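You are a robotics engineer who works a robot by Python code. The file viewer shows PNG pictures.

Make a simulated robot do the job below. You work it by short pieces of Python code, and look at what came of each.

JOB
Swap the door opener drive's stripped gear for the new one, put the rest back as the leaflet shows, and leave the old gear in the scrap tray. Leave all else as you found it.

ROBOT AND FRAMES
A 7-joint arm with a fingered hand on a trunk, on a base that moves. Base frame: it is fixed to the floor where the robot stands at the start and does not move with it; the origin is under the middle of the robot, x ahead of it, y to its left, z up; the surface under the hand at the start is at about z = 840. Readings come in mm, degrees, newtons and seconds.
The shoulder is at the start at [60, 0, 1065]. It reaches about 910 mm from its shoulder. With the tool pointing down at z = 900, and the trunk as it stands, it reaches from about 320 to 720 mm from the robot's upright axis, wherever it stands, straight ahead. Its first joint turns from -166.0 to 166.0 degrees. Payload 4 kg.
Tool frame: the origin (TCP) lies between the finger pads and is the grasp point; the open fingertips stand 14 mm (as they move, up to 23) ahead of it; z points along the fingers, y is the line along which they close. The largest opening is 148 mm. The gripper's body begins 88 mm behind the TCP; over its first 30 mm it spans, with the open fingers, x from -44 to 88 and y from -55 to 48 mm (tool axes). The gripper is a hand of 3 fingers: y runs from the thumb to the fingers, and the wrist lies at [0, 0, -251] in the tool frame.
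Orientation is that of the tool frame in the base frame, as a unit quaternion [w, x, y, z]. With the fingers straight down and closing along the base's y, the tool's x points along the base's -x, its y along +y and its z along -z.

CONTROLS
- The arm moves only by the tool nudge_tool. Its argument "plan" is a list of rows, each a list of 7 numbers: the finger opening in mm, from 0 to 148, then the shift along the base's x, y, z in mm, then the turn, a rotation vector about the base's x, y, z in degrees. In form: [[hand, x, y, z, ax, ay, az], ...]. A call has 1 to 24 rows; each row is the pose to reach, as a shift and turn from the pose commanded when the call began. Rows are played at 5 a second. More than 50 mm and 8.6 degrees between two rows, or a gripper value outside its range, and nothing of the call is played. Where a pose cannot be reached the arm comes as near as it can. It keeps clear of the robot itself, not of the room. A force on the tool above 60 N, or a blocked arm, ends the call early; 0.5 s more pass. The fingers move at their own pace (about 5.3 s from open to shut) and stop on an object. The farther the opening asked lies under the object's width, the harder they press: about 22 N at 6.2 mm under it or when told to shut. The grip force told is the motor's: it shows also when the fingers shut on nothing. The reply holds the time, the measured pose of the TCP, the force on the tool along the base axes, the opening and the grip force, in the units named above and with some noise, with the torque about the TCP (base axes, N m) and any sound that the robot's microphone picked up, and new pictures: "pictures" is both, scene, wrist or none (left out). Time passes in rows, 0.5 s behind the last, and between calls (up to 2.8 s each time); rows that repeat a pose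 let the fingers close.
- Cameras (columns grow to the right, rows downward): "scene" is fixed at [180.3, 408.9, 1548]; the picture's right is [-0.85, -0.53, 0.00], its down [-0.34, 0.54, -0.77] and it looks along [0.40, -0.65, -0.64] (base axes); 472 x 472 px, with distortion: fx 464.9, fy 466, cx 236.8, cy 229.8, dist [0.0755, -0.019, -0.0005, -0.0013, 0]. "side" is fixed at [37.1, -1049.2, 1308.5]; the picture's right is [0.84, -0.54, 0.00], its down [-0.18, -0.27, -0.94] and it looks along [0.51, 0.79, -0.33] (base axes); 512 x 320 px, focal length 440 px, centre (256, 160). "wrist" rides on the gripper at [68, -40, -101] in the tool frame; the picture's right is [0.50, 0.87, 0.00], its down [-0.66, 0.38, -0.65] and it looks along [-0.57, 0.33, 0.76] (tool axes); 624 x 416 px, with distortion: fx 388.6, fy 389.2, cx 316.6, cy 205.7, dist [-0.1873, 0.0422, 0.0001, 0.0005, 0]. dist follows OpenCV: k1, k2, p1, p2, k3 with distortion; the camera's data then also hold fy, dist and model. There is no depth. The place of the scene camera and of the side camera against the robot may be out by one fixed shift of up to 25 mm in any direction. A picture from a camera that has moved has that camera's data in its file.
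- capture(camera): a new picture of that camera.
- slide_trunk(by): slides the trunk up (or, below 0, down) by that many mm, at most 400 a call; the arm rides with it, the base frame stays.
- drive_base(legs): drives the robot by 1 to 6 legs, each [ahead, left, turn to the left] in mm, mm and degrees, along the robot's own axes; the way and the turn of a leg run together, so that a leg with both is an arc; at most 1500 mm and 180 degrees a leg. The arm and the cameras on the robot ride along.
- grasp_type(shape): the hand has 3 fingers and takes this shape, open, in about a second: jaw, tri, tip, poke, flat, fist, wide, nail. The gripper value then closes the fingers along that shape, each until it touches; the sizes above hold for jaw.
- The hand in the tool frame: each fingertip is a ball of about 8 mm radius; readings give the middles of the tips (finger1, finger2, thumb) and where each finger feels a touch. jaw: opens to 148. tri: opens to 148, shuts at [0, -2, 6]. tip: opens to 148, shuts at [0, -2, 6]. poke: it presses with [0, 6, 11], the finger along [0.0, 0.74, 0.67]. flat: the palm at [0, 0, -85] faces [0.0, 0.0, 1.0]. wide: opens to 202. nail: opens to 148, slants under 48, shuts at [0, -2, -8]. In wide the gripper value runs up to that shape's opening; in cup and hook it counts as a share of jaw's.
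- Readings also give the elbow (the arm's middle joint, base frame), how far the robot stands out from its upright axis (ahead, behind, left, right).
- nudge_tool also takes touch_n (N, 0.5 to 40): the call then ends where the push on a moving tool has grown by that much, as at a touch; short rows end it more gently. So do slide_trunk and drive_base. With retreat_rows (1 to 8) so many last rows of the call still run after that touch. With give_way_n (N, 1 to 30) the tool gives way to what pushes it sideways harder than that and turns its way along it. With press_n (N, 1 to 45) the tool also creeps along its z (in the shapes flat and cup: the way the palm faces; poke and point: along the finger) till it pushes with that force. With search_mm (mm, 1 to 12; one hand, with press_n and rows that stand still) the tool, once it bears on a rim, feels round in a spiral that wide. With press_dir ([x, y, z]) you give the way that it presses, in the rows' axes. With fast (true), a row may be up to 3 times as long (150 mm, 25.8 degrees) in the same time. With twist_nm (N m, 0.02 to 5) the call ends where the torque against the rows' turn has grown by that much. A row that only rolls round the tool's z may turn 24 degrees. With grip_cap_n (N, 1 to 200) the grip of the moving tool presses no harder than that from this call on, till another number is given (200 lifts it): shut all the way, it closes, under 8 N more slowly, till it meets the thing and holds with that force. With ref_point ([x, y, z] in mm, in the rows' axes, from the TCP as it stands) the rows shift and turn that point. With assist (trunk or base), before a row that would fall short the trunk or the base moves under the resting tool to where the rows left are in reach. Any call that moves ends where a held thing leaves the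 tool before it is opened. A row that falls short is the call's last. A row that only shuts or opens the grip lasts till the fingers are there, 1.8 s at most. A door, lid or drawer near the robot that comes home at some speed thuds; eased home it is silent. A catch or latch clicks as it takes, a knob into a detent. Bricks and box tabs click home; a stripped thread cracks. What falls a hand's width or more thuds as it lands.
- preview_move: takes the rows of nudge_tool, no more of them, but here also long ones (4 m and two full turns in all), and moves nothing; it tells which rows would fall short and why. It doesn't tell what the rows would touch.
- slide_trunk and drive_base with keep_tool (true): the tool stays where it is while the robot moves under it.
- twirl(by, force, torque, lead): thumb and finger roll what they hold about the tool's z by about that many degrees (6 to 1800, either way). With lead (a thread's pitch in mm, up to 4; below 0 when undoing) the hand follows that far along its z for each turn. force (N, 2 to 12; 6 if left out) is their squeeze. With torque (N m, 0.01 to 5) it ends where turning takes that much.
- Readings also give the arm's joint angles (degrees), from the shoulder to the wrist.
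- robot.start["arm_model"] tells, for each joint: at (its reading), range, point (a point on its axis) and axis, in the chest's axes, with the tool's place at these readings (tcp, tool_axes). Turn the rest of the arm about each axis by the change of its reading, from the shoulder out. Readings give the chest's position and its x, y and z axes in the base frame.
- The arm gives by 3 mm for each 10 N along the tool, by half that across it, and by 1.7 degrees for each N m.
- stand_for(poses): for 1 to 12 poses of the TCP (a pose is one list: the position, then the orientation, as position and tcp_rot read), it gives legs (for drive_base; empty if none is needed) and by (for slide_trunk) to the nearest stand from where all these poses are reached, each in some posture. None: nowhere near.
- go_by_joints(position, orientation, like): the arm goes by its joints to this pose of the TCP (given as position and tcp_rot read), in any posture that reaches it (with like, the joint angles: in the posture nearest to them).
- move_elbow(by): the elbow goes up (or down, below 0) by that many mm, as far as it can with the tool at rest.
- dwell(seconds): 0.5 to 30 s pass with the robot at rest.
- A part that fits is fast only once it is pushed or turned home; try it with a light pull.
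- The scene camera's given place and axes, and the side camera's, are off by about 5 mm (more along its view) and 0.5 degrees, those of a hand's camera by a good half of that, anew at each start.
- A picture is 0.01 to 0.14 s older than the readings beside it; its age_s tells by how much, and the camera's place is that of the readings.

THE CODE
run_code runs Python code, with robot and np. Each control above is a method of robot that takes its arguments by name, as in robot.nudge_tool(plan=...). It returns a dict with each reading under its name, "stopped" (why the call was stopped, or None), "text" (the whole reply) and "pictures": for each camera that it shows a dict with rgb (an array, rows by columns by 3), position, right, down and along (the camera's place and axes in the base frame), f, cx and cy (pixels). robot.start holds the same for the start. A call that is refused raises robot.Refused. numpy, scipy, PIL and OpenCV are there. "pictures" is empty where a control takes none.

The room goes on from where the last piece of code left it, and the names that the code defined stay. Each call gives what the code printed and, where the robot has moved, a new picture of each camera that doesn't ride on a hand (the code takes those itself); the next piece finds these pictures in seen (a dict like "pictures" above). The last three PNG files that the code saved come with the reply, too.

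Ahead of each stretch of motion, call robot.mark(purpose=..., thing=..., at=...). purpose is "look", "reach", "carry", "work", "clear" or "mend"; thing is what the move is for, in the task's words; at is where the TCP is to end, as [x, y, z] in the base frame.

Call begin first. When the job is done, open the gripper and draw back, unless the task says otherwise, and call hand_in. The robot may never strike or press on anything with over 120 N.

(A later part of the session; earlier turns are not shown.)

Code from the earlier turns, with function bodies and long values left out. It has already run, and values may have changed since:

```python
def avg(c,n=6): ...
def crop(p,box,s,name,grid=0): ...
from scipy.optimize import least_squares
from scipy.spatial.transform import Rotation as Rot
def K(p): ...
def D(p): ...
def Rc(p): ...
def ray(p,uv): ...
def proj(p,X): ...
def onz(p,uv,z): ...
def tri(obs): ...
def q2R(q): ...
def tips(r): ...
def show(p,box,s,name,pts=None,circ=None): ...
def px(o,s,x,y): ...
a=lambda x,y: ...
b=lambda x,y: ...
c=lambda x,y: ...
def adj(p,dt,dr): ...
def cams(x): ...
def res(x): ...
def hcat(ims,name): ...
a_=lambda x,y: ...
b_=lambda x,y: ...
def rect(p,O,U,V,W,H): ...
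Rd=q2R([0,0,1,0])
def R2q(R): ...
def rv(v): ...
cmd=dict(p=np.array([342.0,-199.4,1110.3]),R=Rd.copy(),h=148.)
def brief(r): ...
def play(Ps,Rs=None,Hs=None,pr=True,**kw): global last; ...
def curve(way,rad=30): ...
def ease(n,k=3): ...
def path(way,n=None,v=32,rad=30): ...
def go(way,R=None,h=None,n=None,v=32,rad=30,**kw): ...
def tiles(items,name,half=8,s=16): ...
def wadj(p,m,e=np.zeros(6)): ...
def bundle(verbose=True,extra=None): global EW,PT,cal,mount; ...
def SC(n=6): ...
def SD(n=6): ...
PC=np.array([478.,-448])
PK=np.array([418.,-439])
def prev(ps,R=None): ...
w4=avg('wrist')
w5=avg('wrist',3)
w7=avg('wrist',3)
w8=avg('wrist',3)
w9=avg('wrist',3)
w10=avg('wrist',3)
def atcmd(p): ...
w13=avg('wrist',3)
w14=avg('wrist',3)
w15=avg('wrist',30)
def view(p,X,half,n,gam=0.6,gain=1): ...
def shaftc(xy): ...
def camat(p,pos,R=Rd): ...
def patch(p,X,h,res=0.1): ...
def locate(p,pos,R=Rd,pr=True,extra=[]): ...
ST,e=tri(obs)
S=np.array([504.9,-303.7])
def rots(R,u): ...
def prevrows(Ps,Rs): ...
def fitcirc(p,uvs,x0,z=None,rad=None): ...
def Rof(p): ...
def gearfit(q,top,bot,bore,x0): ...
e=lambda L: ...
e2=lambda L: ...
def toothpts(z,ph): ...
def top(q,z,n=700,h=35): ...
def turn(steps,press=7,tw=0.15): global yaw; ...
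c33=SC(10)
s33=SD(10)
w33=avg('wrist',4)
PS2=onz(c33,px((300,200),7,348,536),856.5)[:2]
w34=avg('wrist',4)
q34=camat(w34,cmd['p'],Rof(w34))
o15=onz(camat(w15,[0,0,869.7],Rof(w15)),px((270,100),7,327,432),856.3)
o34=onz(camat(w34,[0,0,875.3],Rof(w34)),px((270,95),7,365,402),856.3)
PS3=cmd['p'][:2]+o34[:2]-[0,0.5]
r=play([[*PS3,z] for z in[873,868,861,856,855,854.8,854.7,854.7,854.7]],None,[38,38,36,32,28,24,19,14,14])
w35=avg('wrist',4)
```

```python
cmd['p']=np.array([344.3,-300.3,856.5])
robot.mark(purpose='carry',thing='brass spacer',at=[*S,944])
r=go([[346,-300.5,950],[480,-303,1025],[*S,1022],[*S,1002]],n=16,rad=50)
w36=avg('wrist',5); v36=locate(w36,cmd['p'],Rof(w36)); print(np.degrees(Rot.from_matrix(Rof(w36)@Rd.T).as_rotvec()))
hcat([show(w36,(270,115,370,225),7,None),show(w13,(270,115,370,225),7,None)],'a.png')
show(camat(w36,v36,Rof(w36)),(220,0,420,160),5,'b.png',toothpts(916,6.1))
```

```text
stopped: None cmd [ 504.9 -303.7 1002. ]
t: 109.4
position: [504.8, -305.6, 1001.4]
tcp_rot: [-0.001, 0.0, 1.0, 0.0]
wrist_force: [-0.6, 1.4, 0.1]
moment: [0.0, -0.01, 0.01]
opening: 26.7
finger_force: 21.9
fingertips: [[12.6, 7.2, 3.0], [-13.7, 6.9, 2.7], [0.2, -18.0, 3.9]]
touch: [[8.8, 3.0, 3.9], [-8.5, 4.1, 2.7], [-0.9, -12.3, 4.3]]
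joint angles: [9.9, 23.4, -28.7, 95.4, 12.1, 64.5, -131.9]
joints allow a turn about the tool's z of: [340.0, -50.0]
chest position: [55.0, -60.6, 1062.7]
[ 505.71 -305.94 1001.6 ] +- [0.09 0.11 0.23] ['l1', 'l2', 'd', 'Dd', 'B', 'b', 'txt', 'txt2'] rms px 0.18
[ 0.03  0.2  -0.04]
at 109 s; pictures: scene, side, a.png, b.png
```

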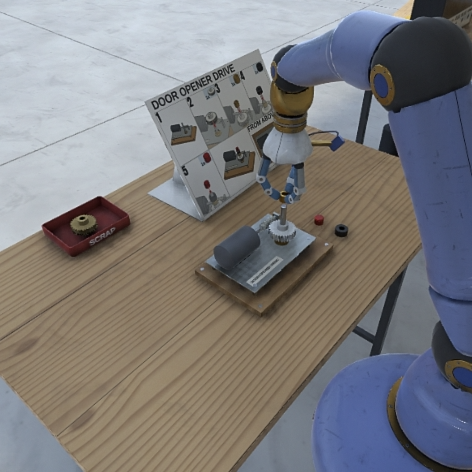

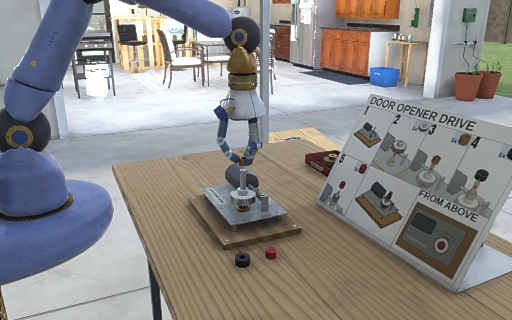

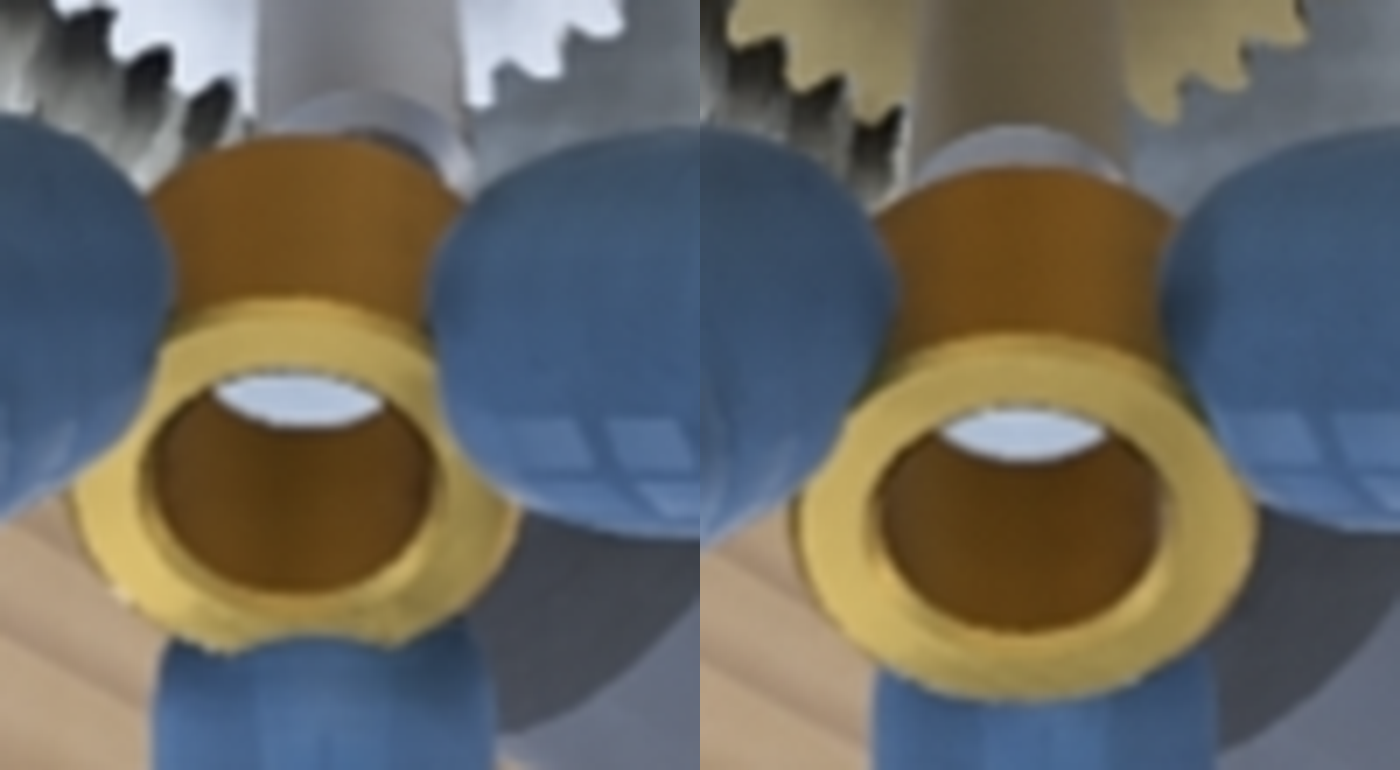

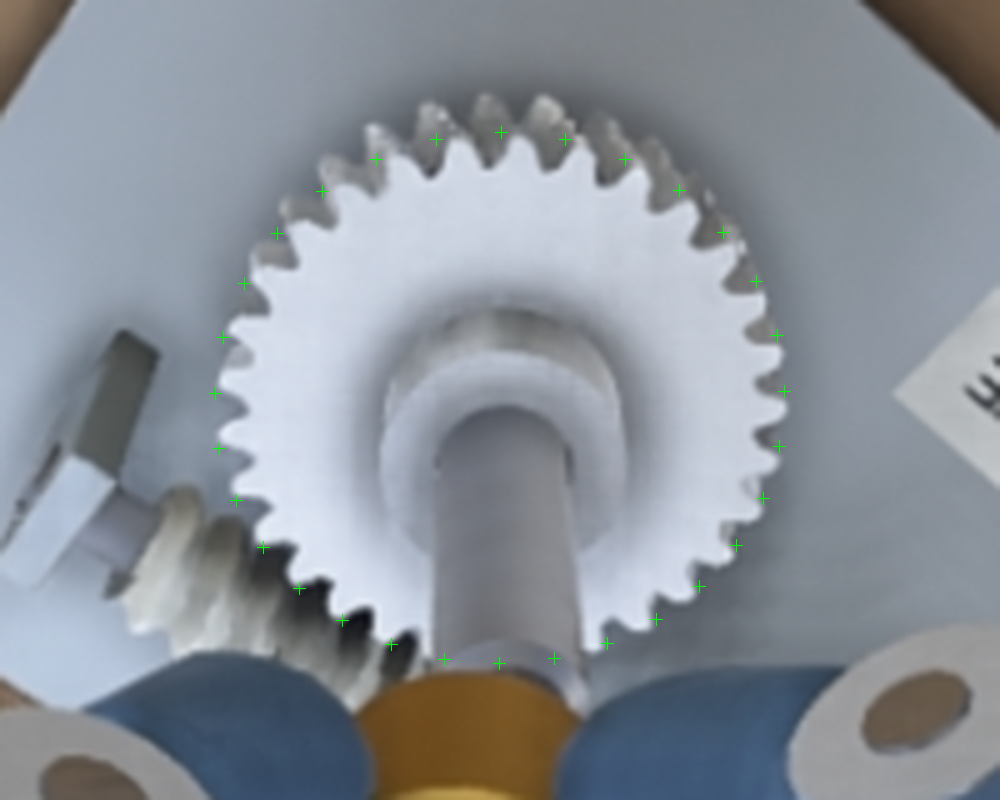

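```python
cmd['p']=v36.copy(); SS=np.array([504.6,-302.75])
zs=[999,995,992,990,987,983,978,973,968,963,958,953,949,946,944,942,940,938]
r=play([[*SS,z] for z in zs],touch_n=3.5)
if r['stopped']: cmd['p'][:2]=SS
w37=avg('wrist',4); show(w37,(0,0,624,416),2,'a.png')
```

```text
stopped: stopped in row 18: the force on the tool changed by as much as was asked; the commanded pose now lies on the row's line, as far along as the tool got cmd [ 504.2 -301.6  944.3]
t: 113.4
position: [504.2, -301.6, 944.3]
tcp_rot: [-0.002, 0.001, 1.0, -0.002]
wrist_force: [0.1, 0.0, 0.9]
moment: [-0.04, 0.0, -0.02]
opening: 26.7
finger_force: 21.7
fingertips: [[13.5, 6.1, 3.3], [-14.6, 7.1, 2.8], [-0.8, -17.5, 3.7]]
touch: [[8.8, 3.3, 3.5], [-8.5, 5.7, 3.3], [-0.2, -12.4, 4.5]]
joint angles: [11.2, 26.9, -26.6, 100.9, 14.1, 55.6, -133.2]
joints allow a turn about the tool's z of: [340.0, -50.0]
chest position: [55.0, -60.6, 1062.7]
stopped in row 18: the force on the tool changed by as much as was asked; the commanded pose now lies on the row's line, as far along as the tool got
at 113 s; pictures: scene, side, a.png
```

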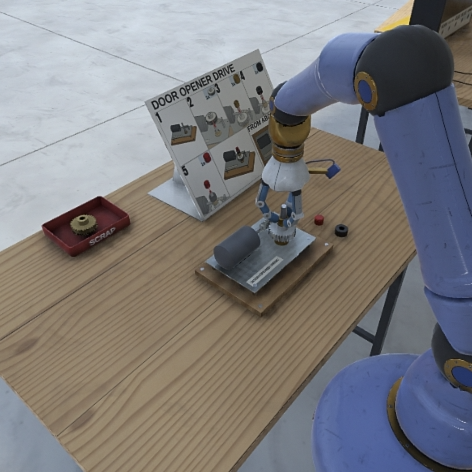

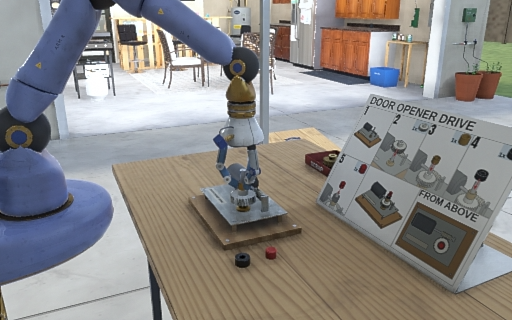

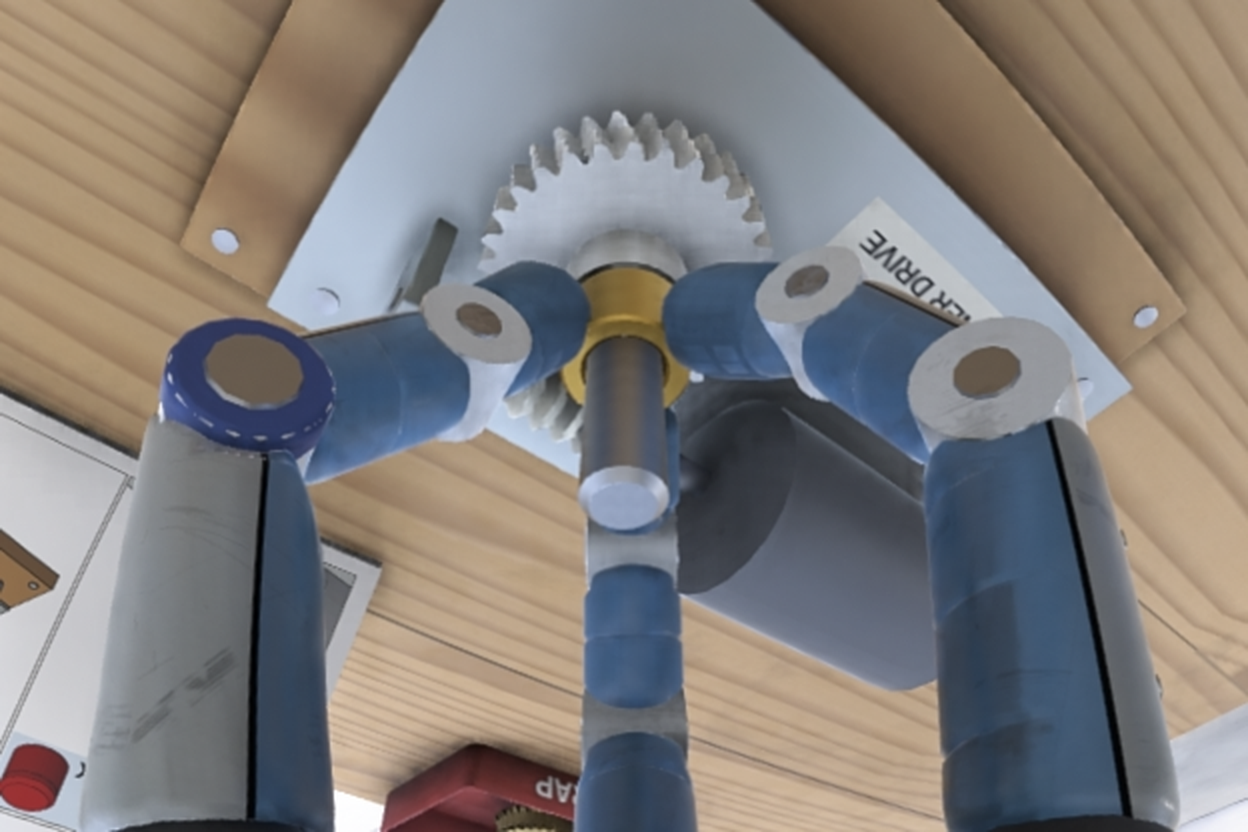

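```python
cmd['p']=locate(w37,cmd['p'],Rof(w37),extra=[(ST,c(624,507))])
robot.mark(purpose='clear',thing='brass spacer',at=[*SS,1000])
pa=cmd['p'].copy()
r=play([pa,pa+[0,0,1],pa+[0,0,2]],None,[25,33,40],pr=False)
robot.mark(purpose='reach',thing='black collar',at=[*PK,855])
Ps,u=path([[*SS,1020],[*(PK+[12,18]),990],[*PK,930],[*PK,890]],n=14,rad=32)
Ps=np.vstack([Ps[:-1],[[*PK,889],[*PK,884],[*PK,881],[*PK,880]]]); print(Ps[:6])
r=play(Ps,None,45)
w38=avg('wrist',4)
q38=camat(w38,cmd['p'],Rof(w38)); print(np.degrees(Rot.from_matrix(Rof(w38)@Rd.T).as_rotvec()))
show(q38,(0,0,624,416),2,'a.png',[PT[k] for k in('A','a','Dd','d')],[(*PC,857.5,9)])
hcat([show(q38,(265,85,365,195),7,None,None,[(*PK,856.8,14.7),(*PK,840,14.7)]),show(camat(w10,[*PK,855.5]),(265,115,365,225),7,None,None,[(*PK,856.8,14.7),(*PK,840,14.7)])],'b.png')
```

```text
[ 504.24 -302.78  944.81] +- [0.08 0.09 0.13] ['l1', 'l2', 'd', 'Dd', 'B', 'b', 'txt'] rms px 1.70
[[ 504.27 -302.77  952.15]
 [ 504.34 -302.77  966.39]
 [ 504.41 -302.82  989.52]
 [ 498.65 -312.14 1012.27]
 [ 484.72 -334.26 1012.01]
 [ 470.79 -356.34 1006.41]]
stopped: None cmd [ 418. -439.  880.]
t: 118.3
position: [414.9, -439.5, 879.3]
tcp_rot: [-0.002, 0.001, 1.0, -0.001]
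wrist_force: [-0.1, 0.1, 0.2]
moment: [0.0, -0.01, -0.02]
opening: 44.4
finger_force: 0.1
fingertips: [[26.1, 14.9, 5.9], [-26.2, 14.7, 6.2], [0.3, -30.3, 6.2]]
joint angles: [32.6, 37.1, -25.6, 97.7, 19.8, 49.8, -156.5]
joints allow a turn about the tool's z of: [360.0, -70.0]
chest position: [55.0, -60.6, 1062.7]
[ 0.    0.28 -0.05]
at 118 s; pictures: scene, side, a.png, b.png
```

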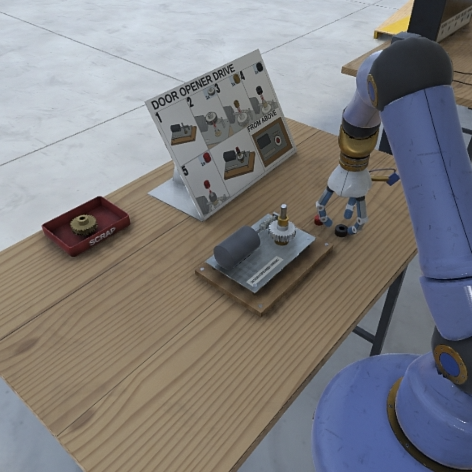

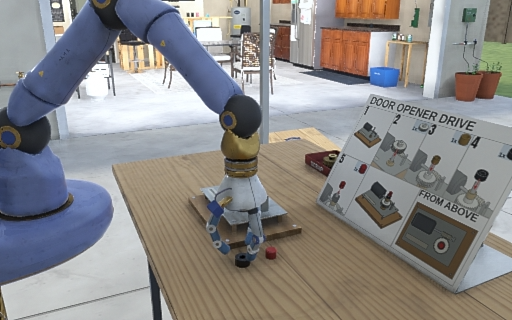

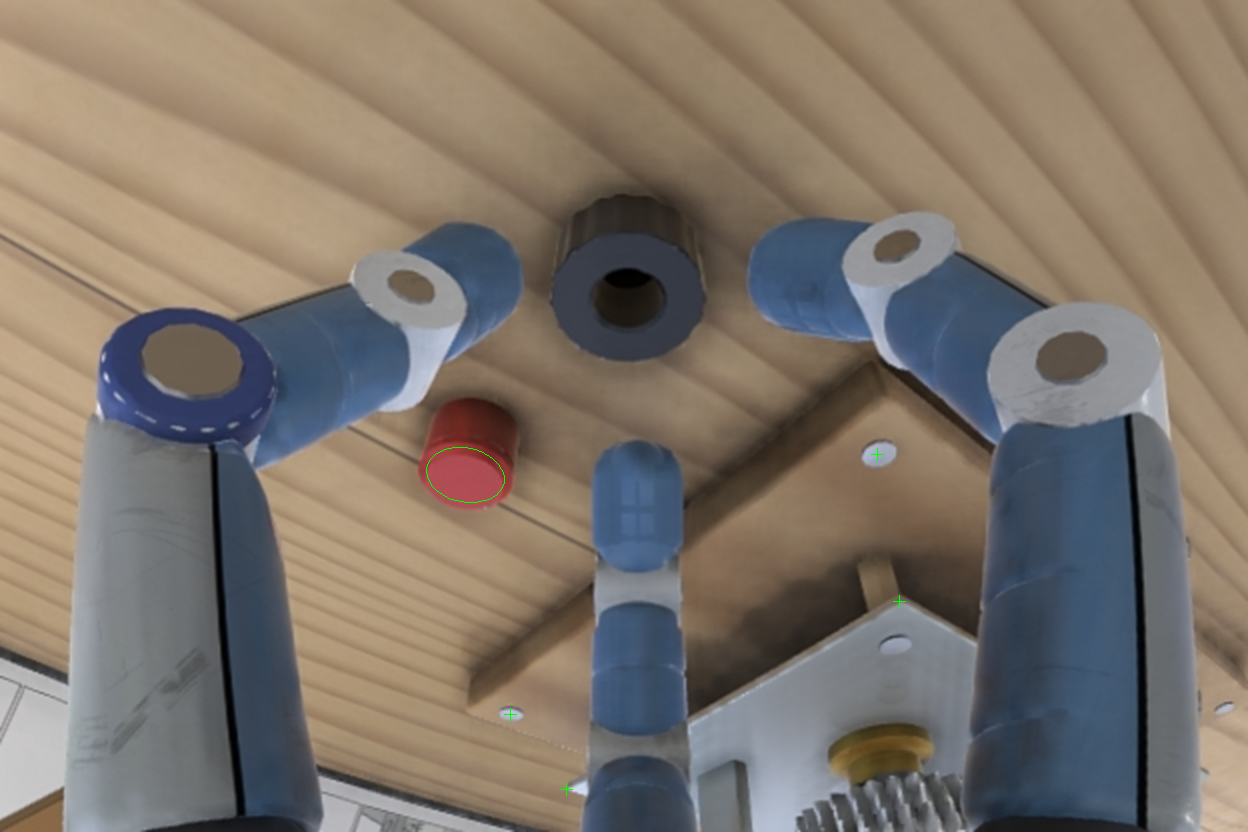

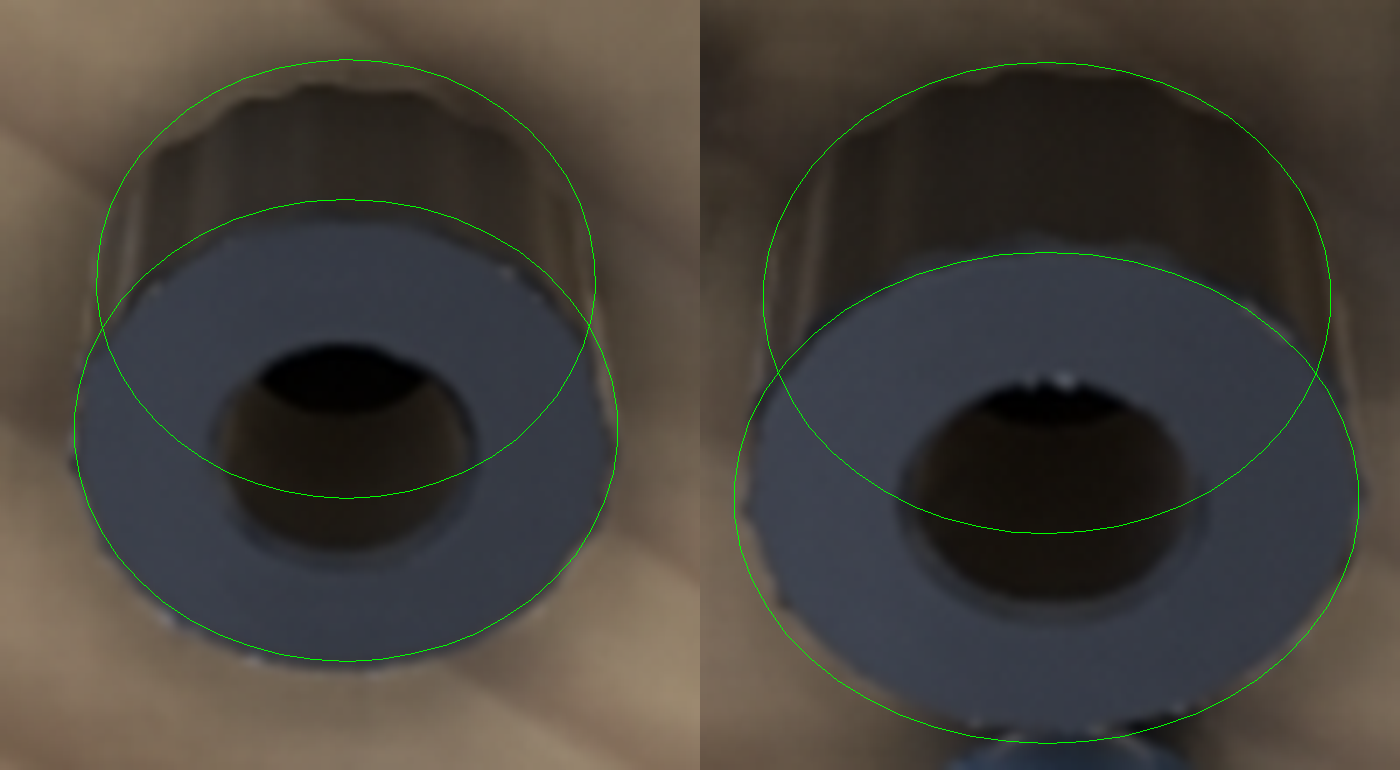

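```python
def pnp(p,pos,ob):
    s=least_squares(lambda t:np.concatenate([proj(camat(p,t,Rof(p)),PT[n])[0]-uv for n,uv in ob.items()]),pos); print(s.x,np.std(s.fun)); return s.x
v38=pnp(w38,cmd['p'],dict(A=c(879,453.5),Dd=c(511,714),a=c(900,599),d=c(567,789),B=c(1224,708)))
v9=pnp(w9,[*PK,854],dict(A=px((0,0),1.5,682,397.5),Dd=px((0,0),1.5,378,583.5)))
ok=onz(camat(w38,v38,Rof(w38)),px((265,85),7,343,455),856); print('collar',ok, onz(camat(w9,v9,Rof(w9)),px((0,0),1.5,474,281),856))
cmd['p']=v38.copy(); PK2=ok[:2]-[0,0.4]
r=play([[*PK2,z] for z in[877,871,863,857,855,854.7,854.5,854.3,854.3]],None,[45,45,43,39,35,31,26,21,21])
w39=avg('wrist',4)
hcat([show(w39,(260,110,380,230),6,None),show(w9,(260,110,380,230),6,None)],'a.png')
```

```text
[ 418.53 -438.91  879.96] 0.3915144053848396
[ 419.95 -438.58  855.75] 0.08373066835868984
collar [ 419.67 -438.46  856.  ] [ 419.94 -438.03  856.  ]
stopped: None cmd [ 419.67 -438.86  854.3 ]
t: 120.9
position: [417.9, -437.6, 852.2]
tcp_rot: [-0.002, 0.001, 1.0, -0.001]
wrist_force: [-0.4, -1.1, 0.3]
moment: [0.0, -0.01, 0.03]
opening: 30.0
finger_force: 22.4
fingertips: [[16.8, 9.8, 4.0], [-16.2, 9.3, 3.7], [0.1, -19.6, 5.3]]
touch: [[11.9, 7.6, 4.1], [-12.4, 6.9, 3.8], [-0.3, -15.2, 5.6]]
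joint angles: [33.5, 39.6, -24.1, 98.4, 20.8, 46.6, -157.1]
joints allow a turn about the tool's z of: [360.0, -70.0]
chest position: [55.0, -60.6, 1062.7]
at 121 s; pictures: scene, side, a.png
```

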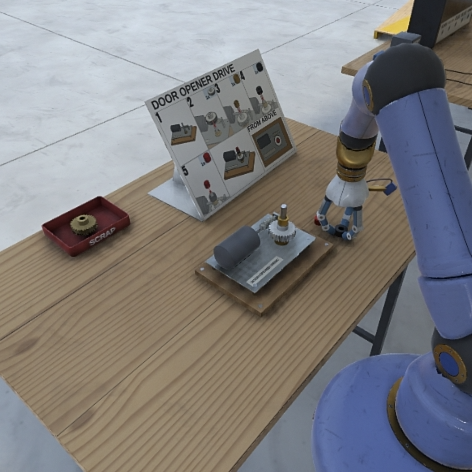

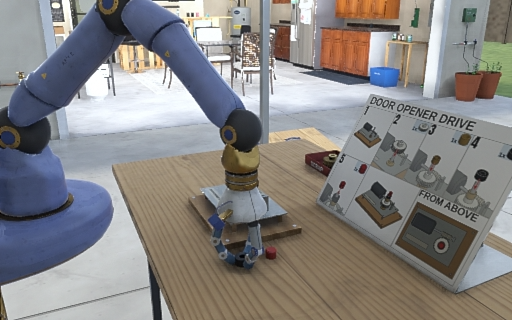

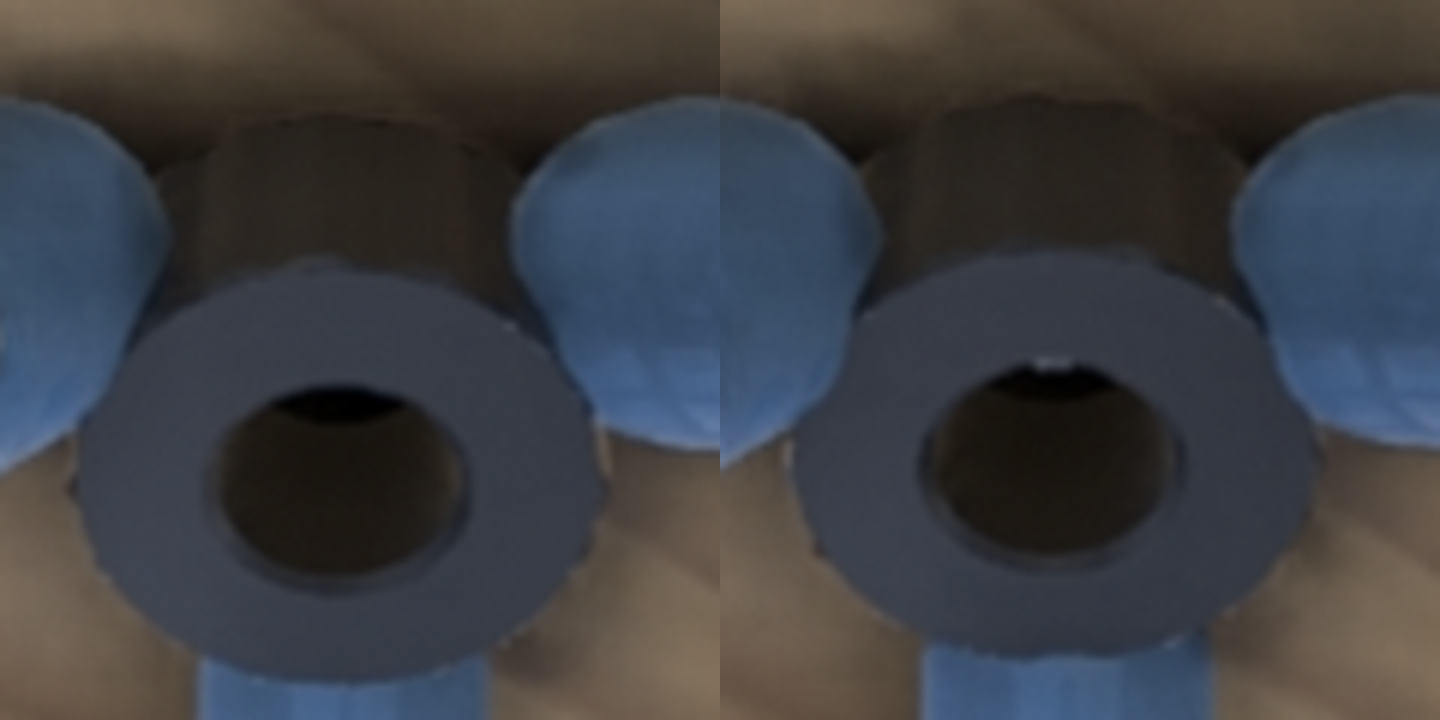

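```python
robot.mark(purpose='carry',thing='black collar',at=[*S,958])
r=go([[*PK2,955],[488,-330,1025],[*S,1020],[*S,999]],n=16,rad=50)
w40=avg('wrist',5); v40=locate(w40,cmd['p'],Rof(w40)); print(np.degrees(Rot.from_matrix(Rof(w40)@Rd.T).as_rotvec()))
hcat([show(w40,(260,95,380,230),6,None),show(w8,(260,95,380,230),6,None)],'a.png')
```

```text
stopped: None cmd [ 504.9 -303.7  999. ]
t: 124.6
position: [502.5, -301.8, 998.1]
tcp_rot: [-0.002, 0.001, 1.0, -0.001]
wrist_force: [-0.1, 0.1, 0.1]
moment: [0.0, -0.01, -0.01]
opening: 29.8
finger_force: 22.0
fingertips: [[16.7, 10.8, 4.0], [-17.1, 9.6, 3.8], [0.1, -19.6, 5.3]]
touch: [[11.7, 7.5, 3.8], [-13.0, 7.4, 4.1], [0.6, -15.1, 3.6]]
joint angles: [11.4, 22.6, -26.3, 96.5, 10.8, 63.5, -130.7]
joints allow a turn about the tool's z of: [340.0, -50.0]
chest position: [55.0, -60.5, 1062.3]
[ 503.18 -302.86  998.46] +- [0.08 0.08 0.17] ['l1', 'l2', 'd', 'Dd', 'B', 'b', 'txt', 'txt2', 'ps'] rms px 0.11
[ 0.06  0.17 -0.1 ]
at 125 s; pictures: scene, side, a.png
```

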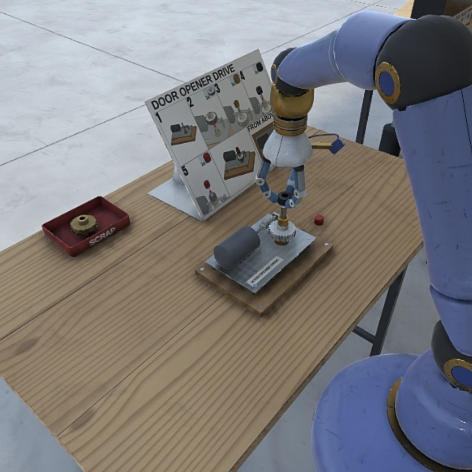

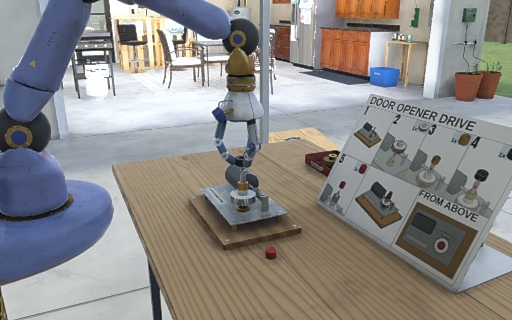

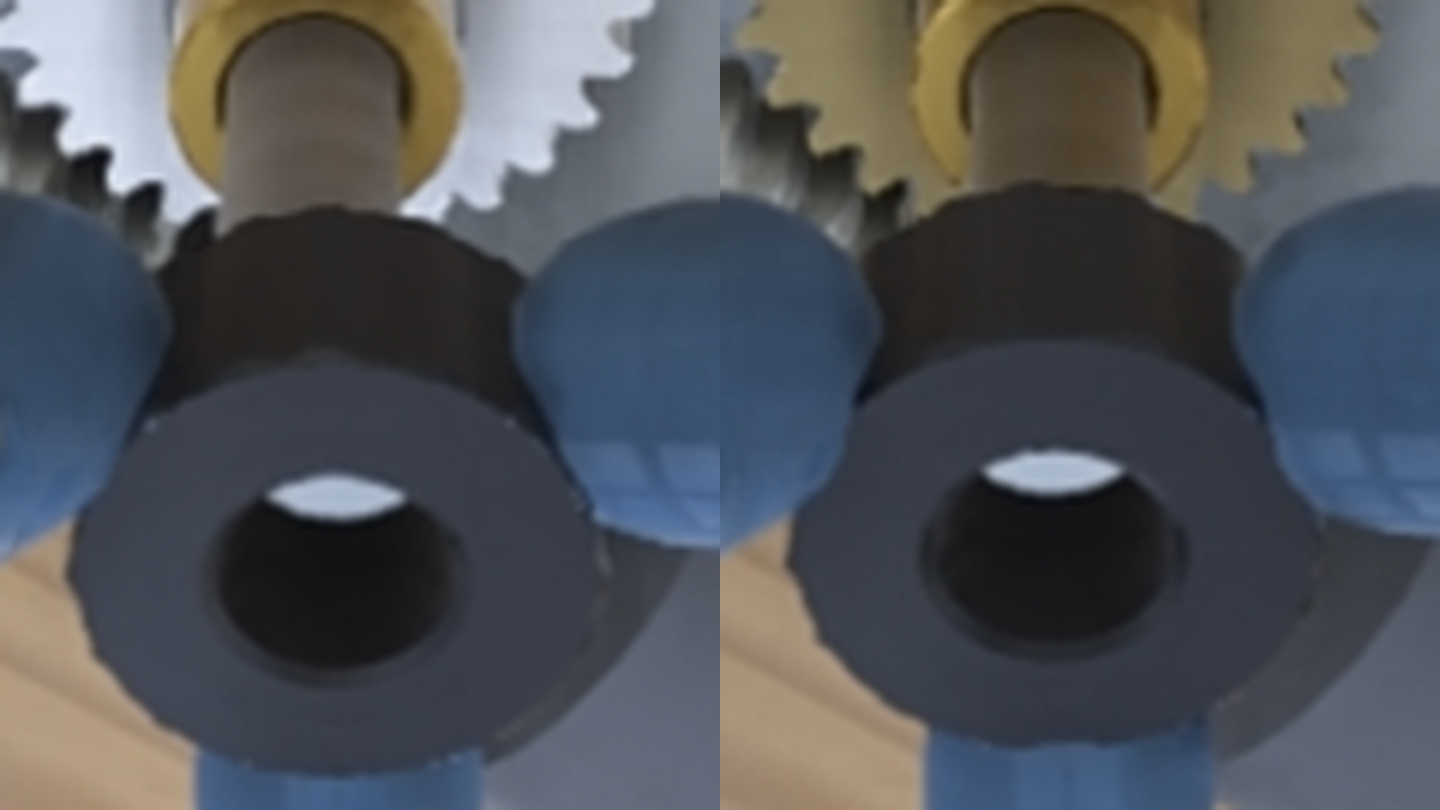

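```python
cmd['p']=v40.copy(); SK=np.array([504.6,-303.75])
zs=[996,992,989,987,984,980,975,970,965,962,960,958,956,954,952]
r=play([[*SK,z] for z in zs],touch_n=5)
if r['stopped']: cmd['p'][:2]=SK
w41=avg('wrist',4); v41=locate(w41,cmd['p'],Rof(w41))
hcat([show(camat(w41,v41,Rof(w41)),(250,80,385,245),5,None,None,[(*ST[:2],960.5,14.7)]),show(camat(w7,[505.24,-303.9,960.03]),(250,80,385,245),5,None,None,[(*ST[:2],960.5,14.7)])],'a.png')
```

```text
stopped: stopped in row 7: the force on the tool changed by as much as was asked; the commanded pose now lies on the row's line, as far along as the tool got cmd [ 504.5 -303.2  984.6]
t: 126.5
position: [504.5, -303.2, 984.6]
tcp_rot: [-0.003, 0.001, 1.0, -0.001]
wrist_force: [-2.0, 1.6, 0.3]
moment: [0.01, 0.05, 0.02]
opening: 30.0
finger_force: 22.5
fingertips: [[16.7, 10.8, 4.0], [-17.1, 9.6, 3.8], [0.1, -19.6, 5.3]]
touch: [[13.0, 8.4, 3.7], [-11.7, 6.8, 4.0], [0.2, -14.7, 4.3]]
joint angles: [12.1, 24.0, -25.7, 97.2, 11.4, 61.7, -131.3]
joints allow a turn about the tool's z of: [340.0, -50.0]
chest position: [54.8, -60.4, 1062.3]
stopped in row 7: the force on the tool changed by as much as was asked; the commanded pose now lies on the row's line, as far along as the tool got
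[ 505.04 -304.6   984.31] +- [0.08 0.09 0.17] ['l1', 'l2', 'd', 'Dd', 'B', 'b', 'txt', 'txt2', 'ps'] rms px 0.17
at 127 s; pictures: scene, side, a.png
```

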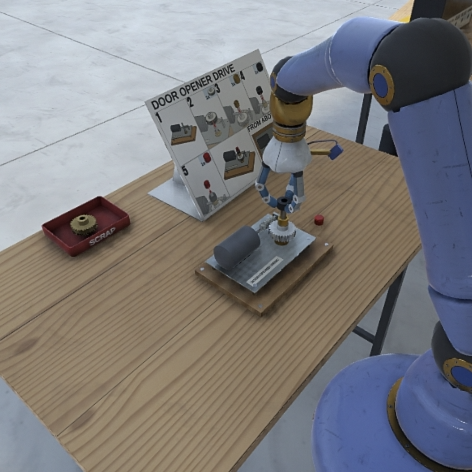

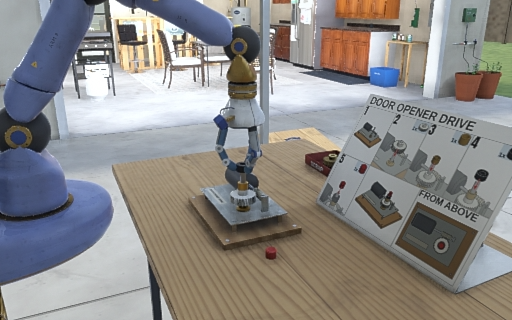

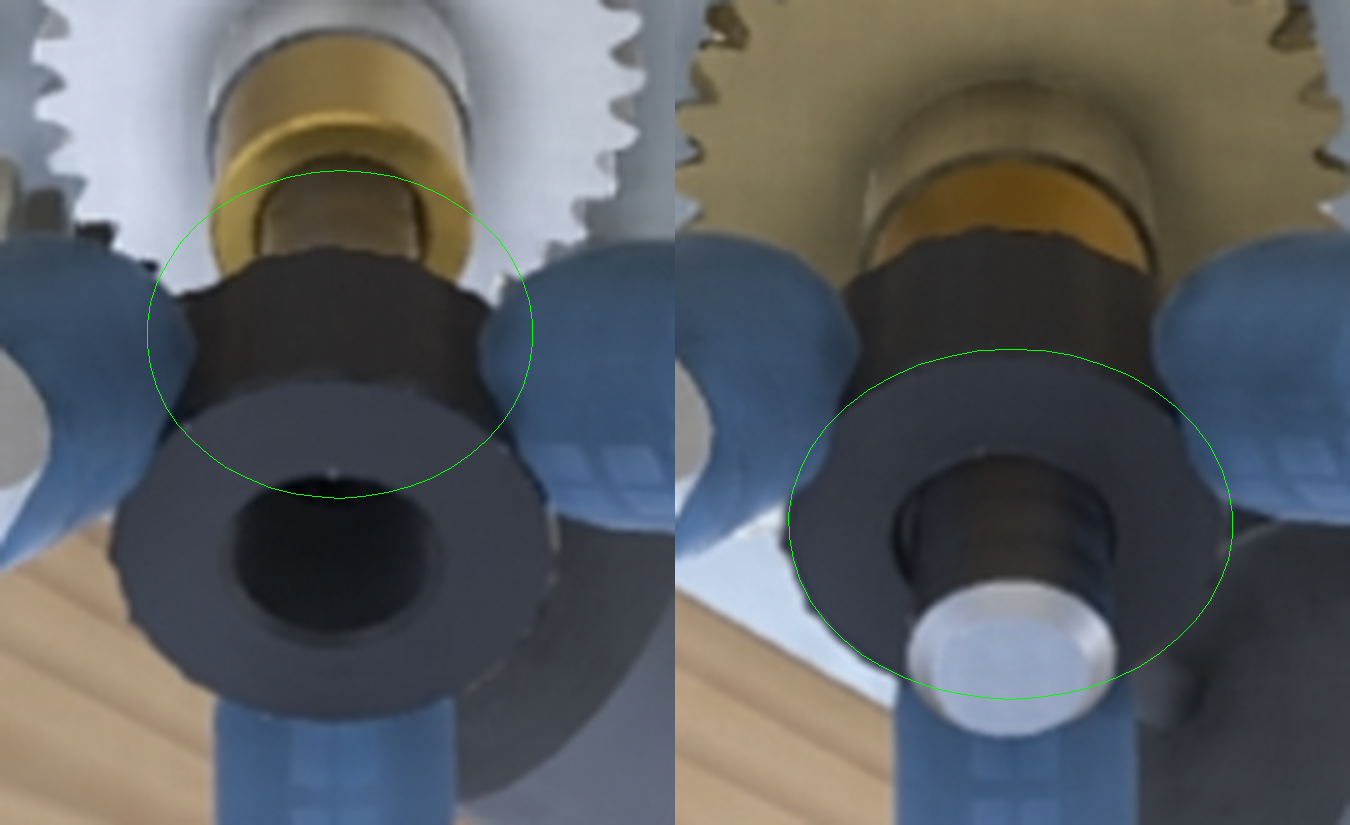

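```python
cmd['p']=v41.copy(); SK=v41[:2]+[-0.7,1.0]
zs=[983.5,981,977,973,969,965,962,960,958,956,954,952]
r=play([[*SK,z] for z in zs],touch_n=6)
if r['stopped']: cmd['p'][:2]=SK
w42=avg('wrist',4); v42=locate(w42,cmd['p'],Rof(w42))
hcat([show(camat(w42,v42,Rof(w42)),(250,80,385,245),5,None,None,[(*ST[:2],960.5,14.7)]),show(camat(w7,[505.24,-303.9,960.03]),(250,80,385,245),5,None,None,[(*ST[:2],960.5,14.7)])],'a.png')
```

```text
stopped: stopped in row 12: the force on the tool changed by as much as was asked; the commanded pose now lies on the row's line, as far along as the tool got cmd [ 504.3 -303.4  956.5]
t: 129.5
position: [504.3, -303.4, 956.5]
tcp_rot: [-0.001, 0.001, 1.0, -0.002]
wrist_force: [0.2, -0.6, 1.0]
moment: [-0.04, -0.02, -0.01]
opening: 30.0
finger_force: 22.1
fingertips: [[17.1, 10.1, 3.4], [-16.0, 9.4, 4.2], [0.1, -19.6, 5.3]]
touch: [[11.8, 6.4, 4.4], [-12.1, 6.9, 4.3], [0.9, -14.6, 4.8]]
joint angles: [12.7, 25.7, -24.7, 99.8, 12.2, 57.3, -131.8]
joints allow a turn about the tool's z of: [340.0, -50.0]
chest position: [54.9, -60.5, 1062.3]
stopped in row 12: the force on the tool changed by as much as was asked; the commanded pose now lies on the row's line, as far along as the tool got
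[ 504.85 -303.47  957.66] +- [0.08 0.09 0.15] ['l1', 'l2', 'd', 'Dd', 'B', 'b', 'txt', 'ps'] rms px 0.19
at 130 s; pictures: scene, side, a.png
```

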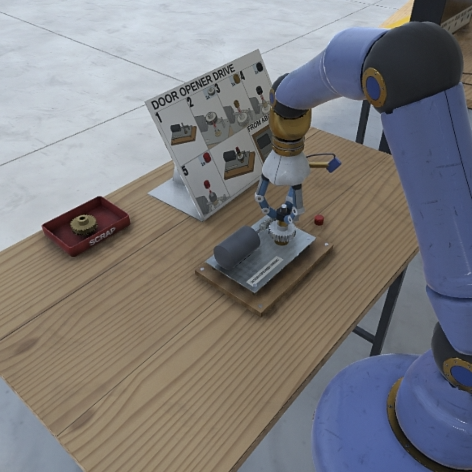

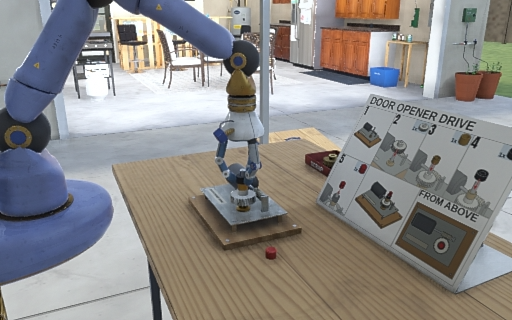

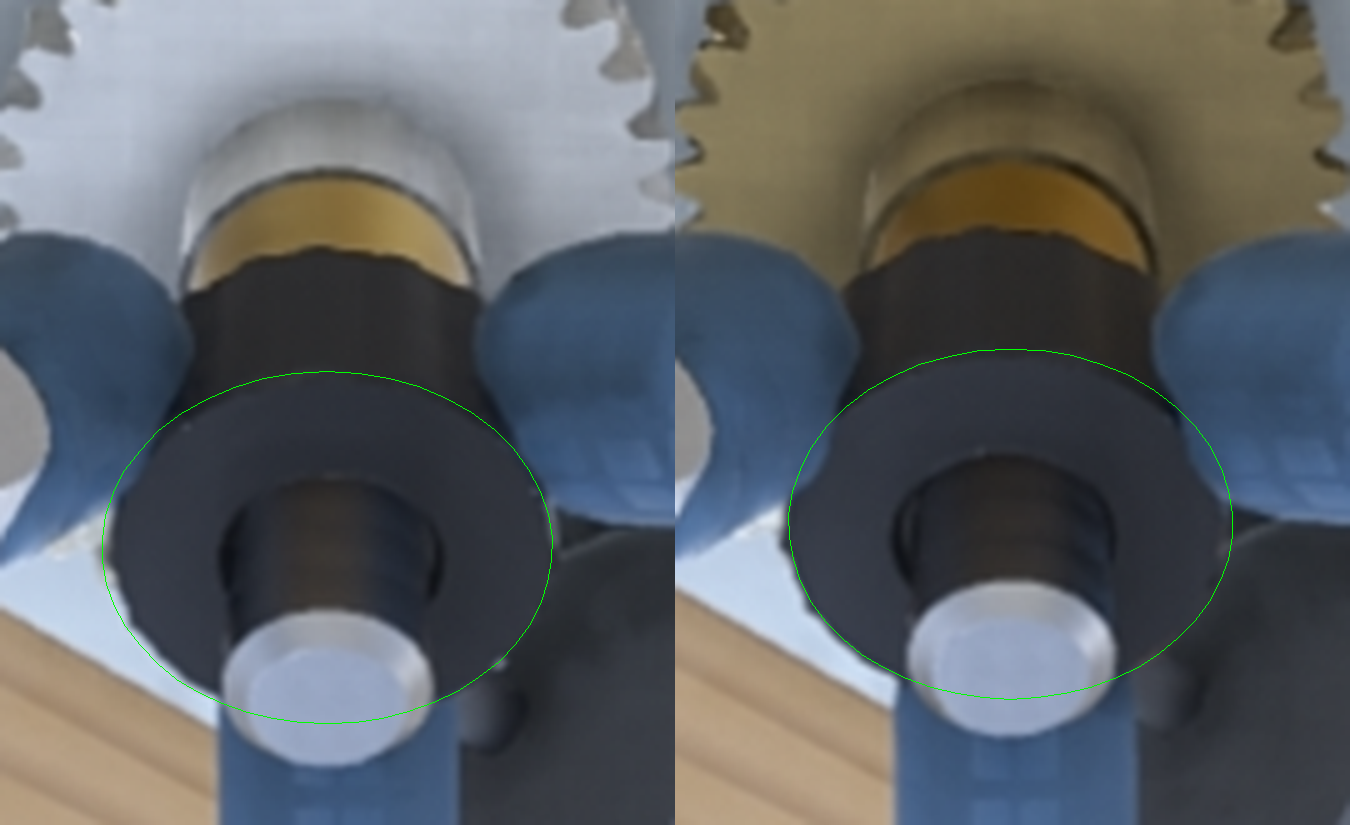

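```python
cmd['p']=v42.copy(); pa=cmd['p'].copy()
oc=onz(camat(w38,v38,Rof(w38)),c(466,477),857.8); print(oc); PC2=oc[:2]-[0,0.4]
robot.mark(purpose='clear',thing='black collar',at=[*SK,1000])
r=play([pa,pa+[0,0,1],pa+[0,0,2]],None,[31,39,45],pr=False)
robot.mark(purpose='reach',thing='red cap',at=[*PC2,855])
Ps,u=path([[*pa[:2],1018],[*(PC2+[4,22]),990],[*PC2,930],[*PC2,890]],n=13,rad=30)
Ps=np.vstack([Ps[:-1],[[*PC2,889],[*PC2,884],[*PC2,881],[*PC2,880]]])
r=play(Ps,None,[45]*4+[38]*(len(Ps)-4))
w43=avg('wrist',4)
q43=camat(w43,cmd['p'],Rof(w43)); print(np.degrees(Rot.from_matrix(Rof(w43)@Rd.T).as_rotvec()))
show(q43,(0,0,624,416),2,'a.png',[PT[k] for k in('A','a','Dd','d')])
cc=[(*oc[:2],857.8,9),(*oc[:2],840,11)]
hcat([show(q43,(265,90,365,190),7,None,None,cc),show(camat(w5,[*PC2,856]),(265,120,365,220),7,None,None,cc)],'b.png')
```

```text
[ 478.38 -447.79  857.8 ]
stopped: None cmd [ 478.38 -448.19  880.  ]
t: 134.2
position: [478.2, -446.7, 877.2]
tcp_rot: [-0.002, 0.001, 1.0, -0.001]
wrist_force: [-0.1, 0.0, -0.5]
moment: [-0.03, 0.01, -0.01]
opening: 38.0
finger_force: 0.0
fingertips: [[23.6, 13.6, 7.0], [-23.0, 12.8, 6.5], [0.2, -27.1, 6.6]]
joint angles: [31.6, 43.5, -22.9, 85.2, 18.9, 55.3, -149.7]
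joints allow a turn about the tool's z of: [350.0, -70.0]
chest position: [55.1, -60.7, 1062.3]
[ 0.03  0.24 -0.07]
at 134 s; pictures: scene, side, a.png, b.png
```

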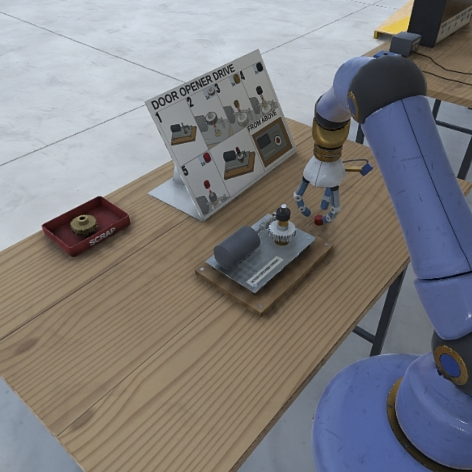

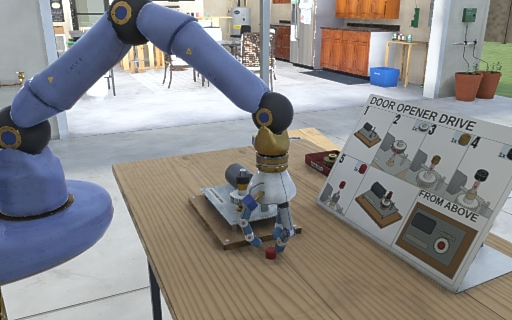

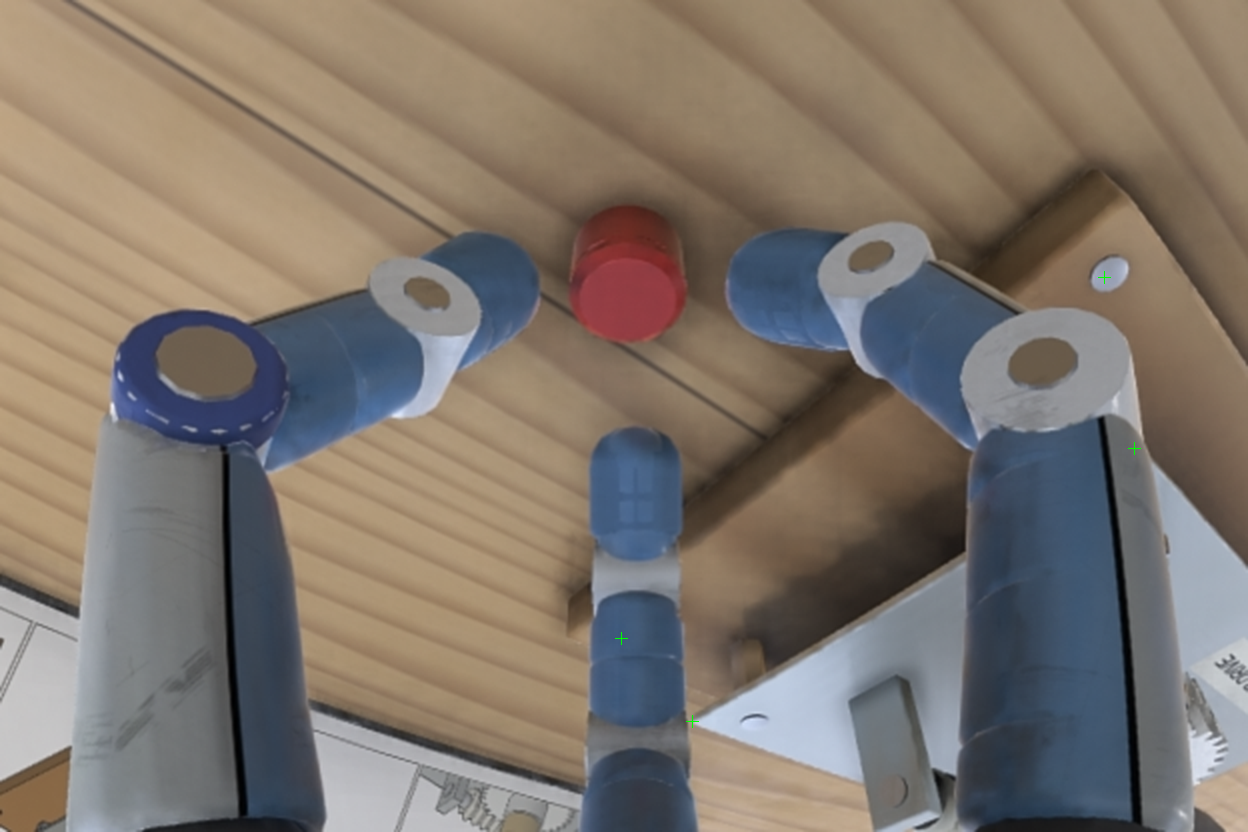

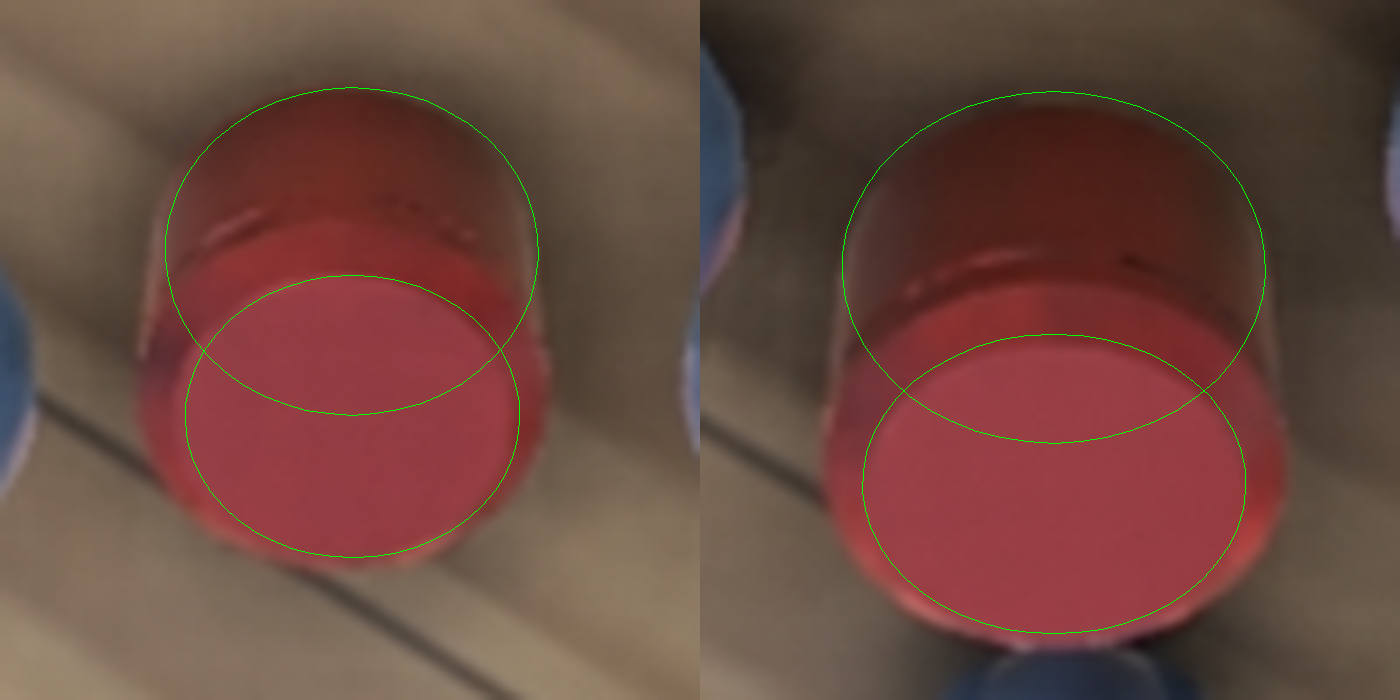

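```python
v43=pnp(w43,cmd['p'],dict(A=c(1109.5,273.5),d=c(692,721.5)))
o43=onz(camat(w43,v43,Rof(w43)),px((265,90),7,345,421),857.8); print(o43)
cmd['p']=v43.copy(); PC2=o43[:2]-[0,0.4]
r=play([[*PC2,z] for z in[876,870,862,857,855.8,855.5,855.3,855.2,855.2]],None,[38,38,36,32,28,24,19,13,13])
w44=avg('wrist',4)
hcat([show(w44,(260,110,380,230),6,None),show(w4,(260,110,380,230),6,None)],'a.png')
```

```text
[ 479.66 -447.28  879.13] 0.2598855594240909
[ 479.34 -447.54  857.8 ]
stopped: None cmd [ 479.34 -447.94  855.2 ]
t: 136.3
position: [476.9, -448.5, 854.2]
tcp_rot: [-0.002, 0.001, 1.0, -0.001]
wrist_force: [-0.8, -0.2, 0.2]
moment: [-0.01, 0.0, -0.06]
opening: 26.5
finger_force: 22.1
fingertips: [[12.4, 6.8, 3.6], [-13.2, 8.2, 2.6], [-0.2, -17.3, 4.2]]
touch: [[8.4, 3.7, 3.2], [-8.7, 5.0, 3.8], [-0.2, -13.4, 3.0]]
joint angles: [32.3, 45.5, -21.9, 85.9, 19.4, 52.6, -150.1]
joints allow a turn about the tool's z of: [350.0, -70.0]
chest position: [55.0, -60.6, 1062.3]
at 136 s; pictures: scene, side, a.png
```

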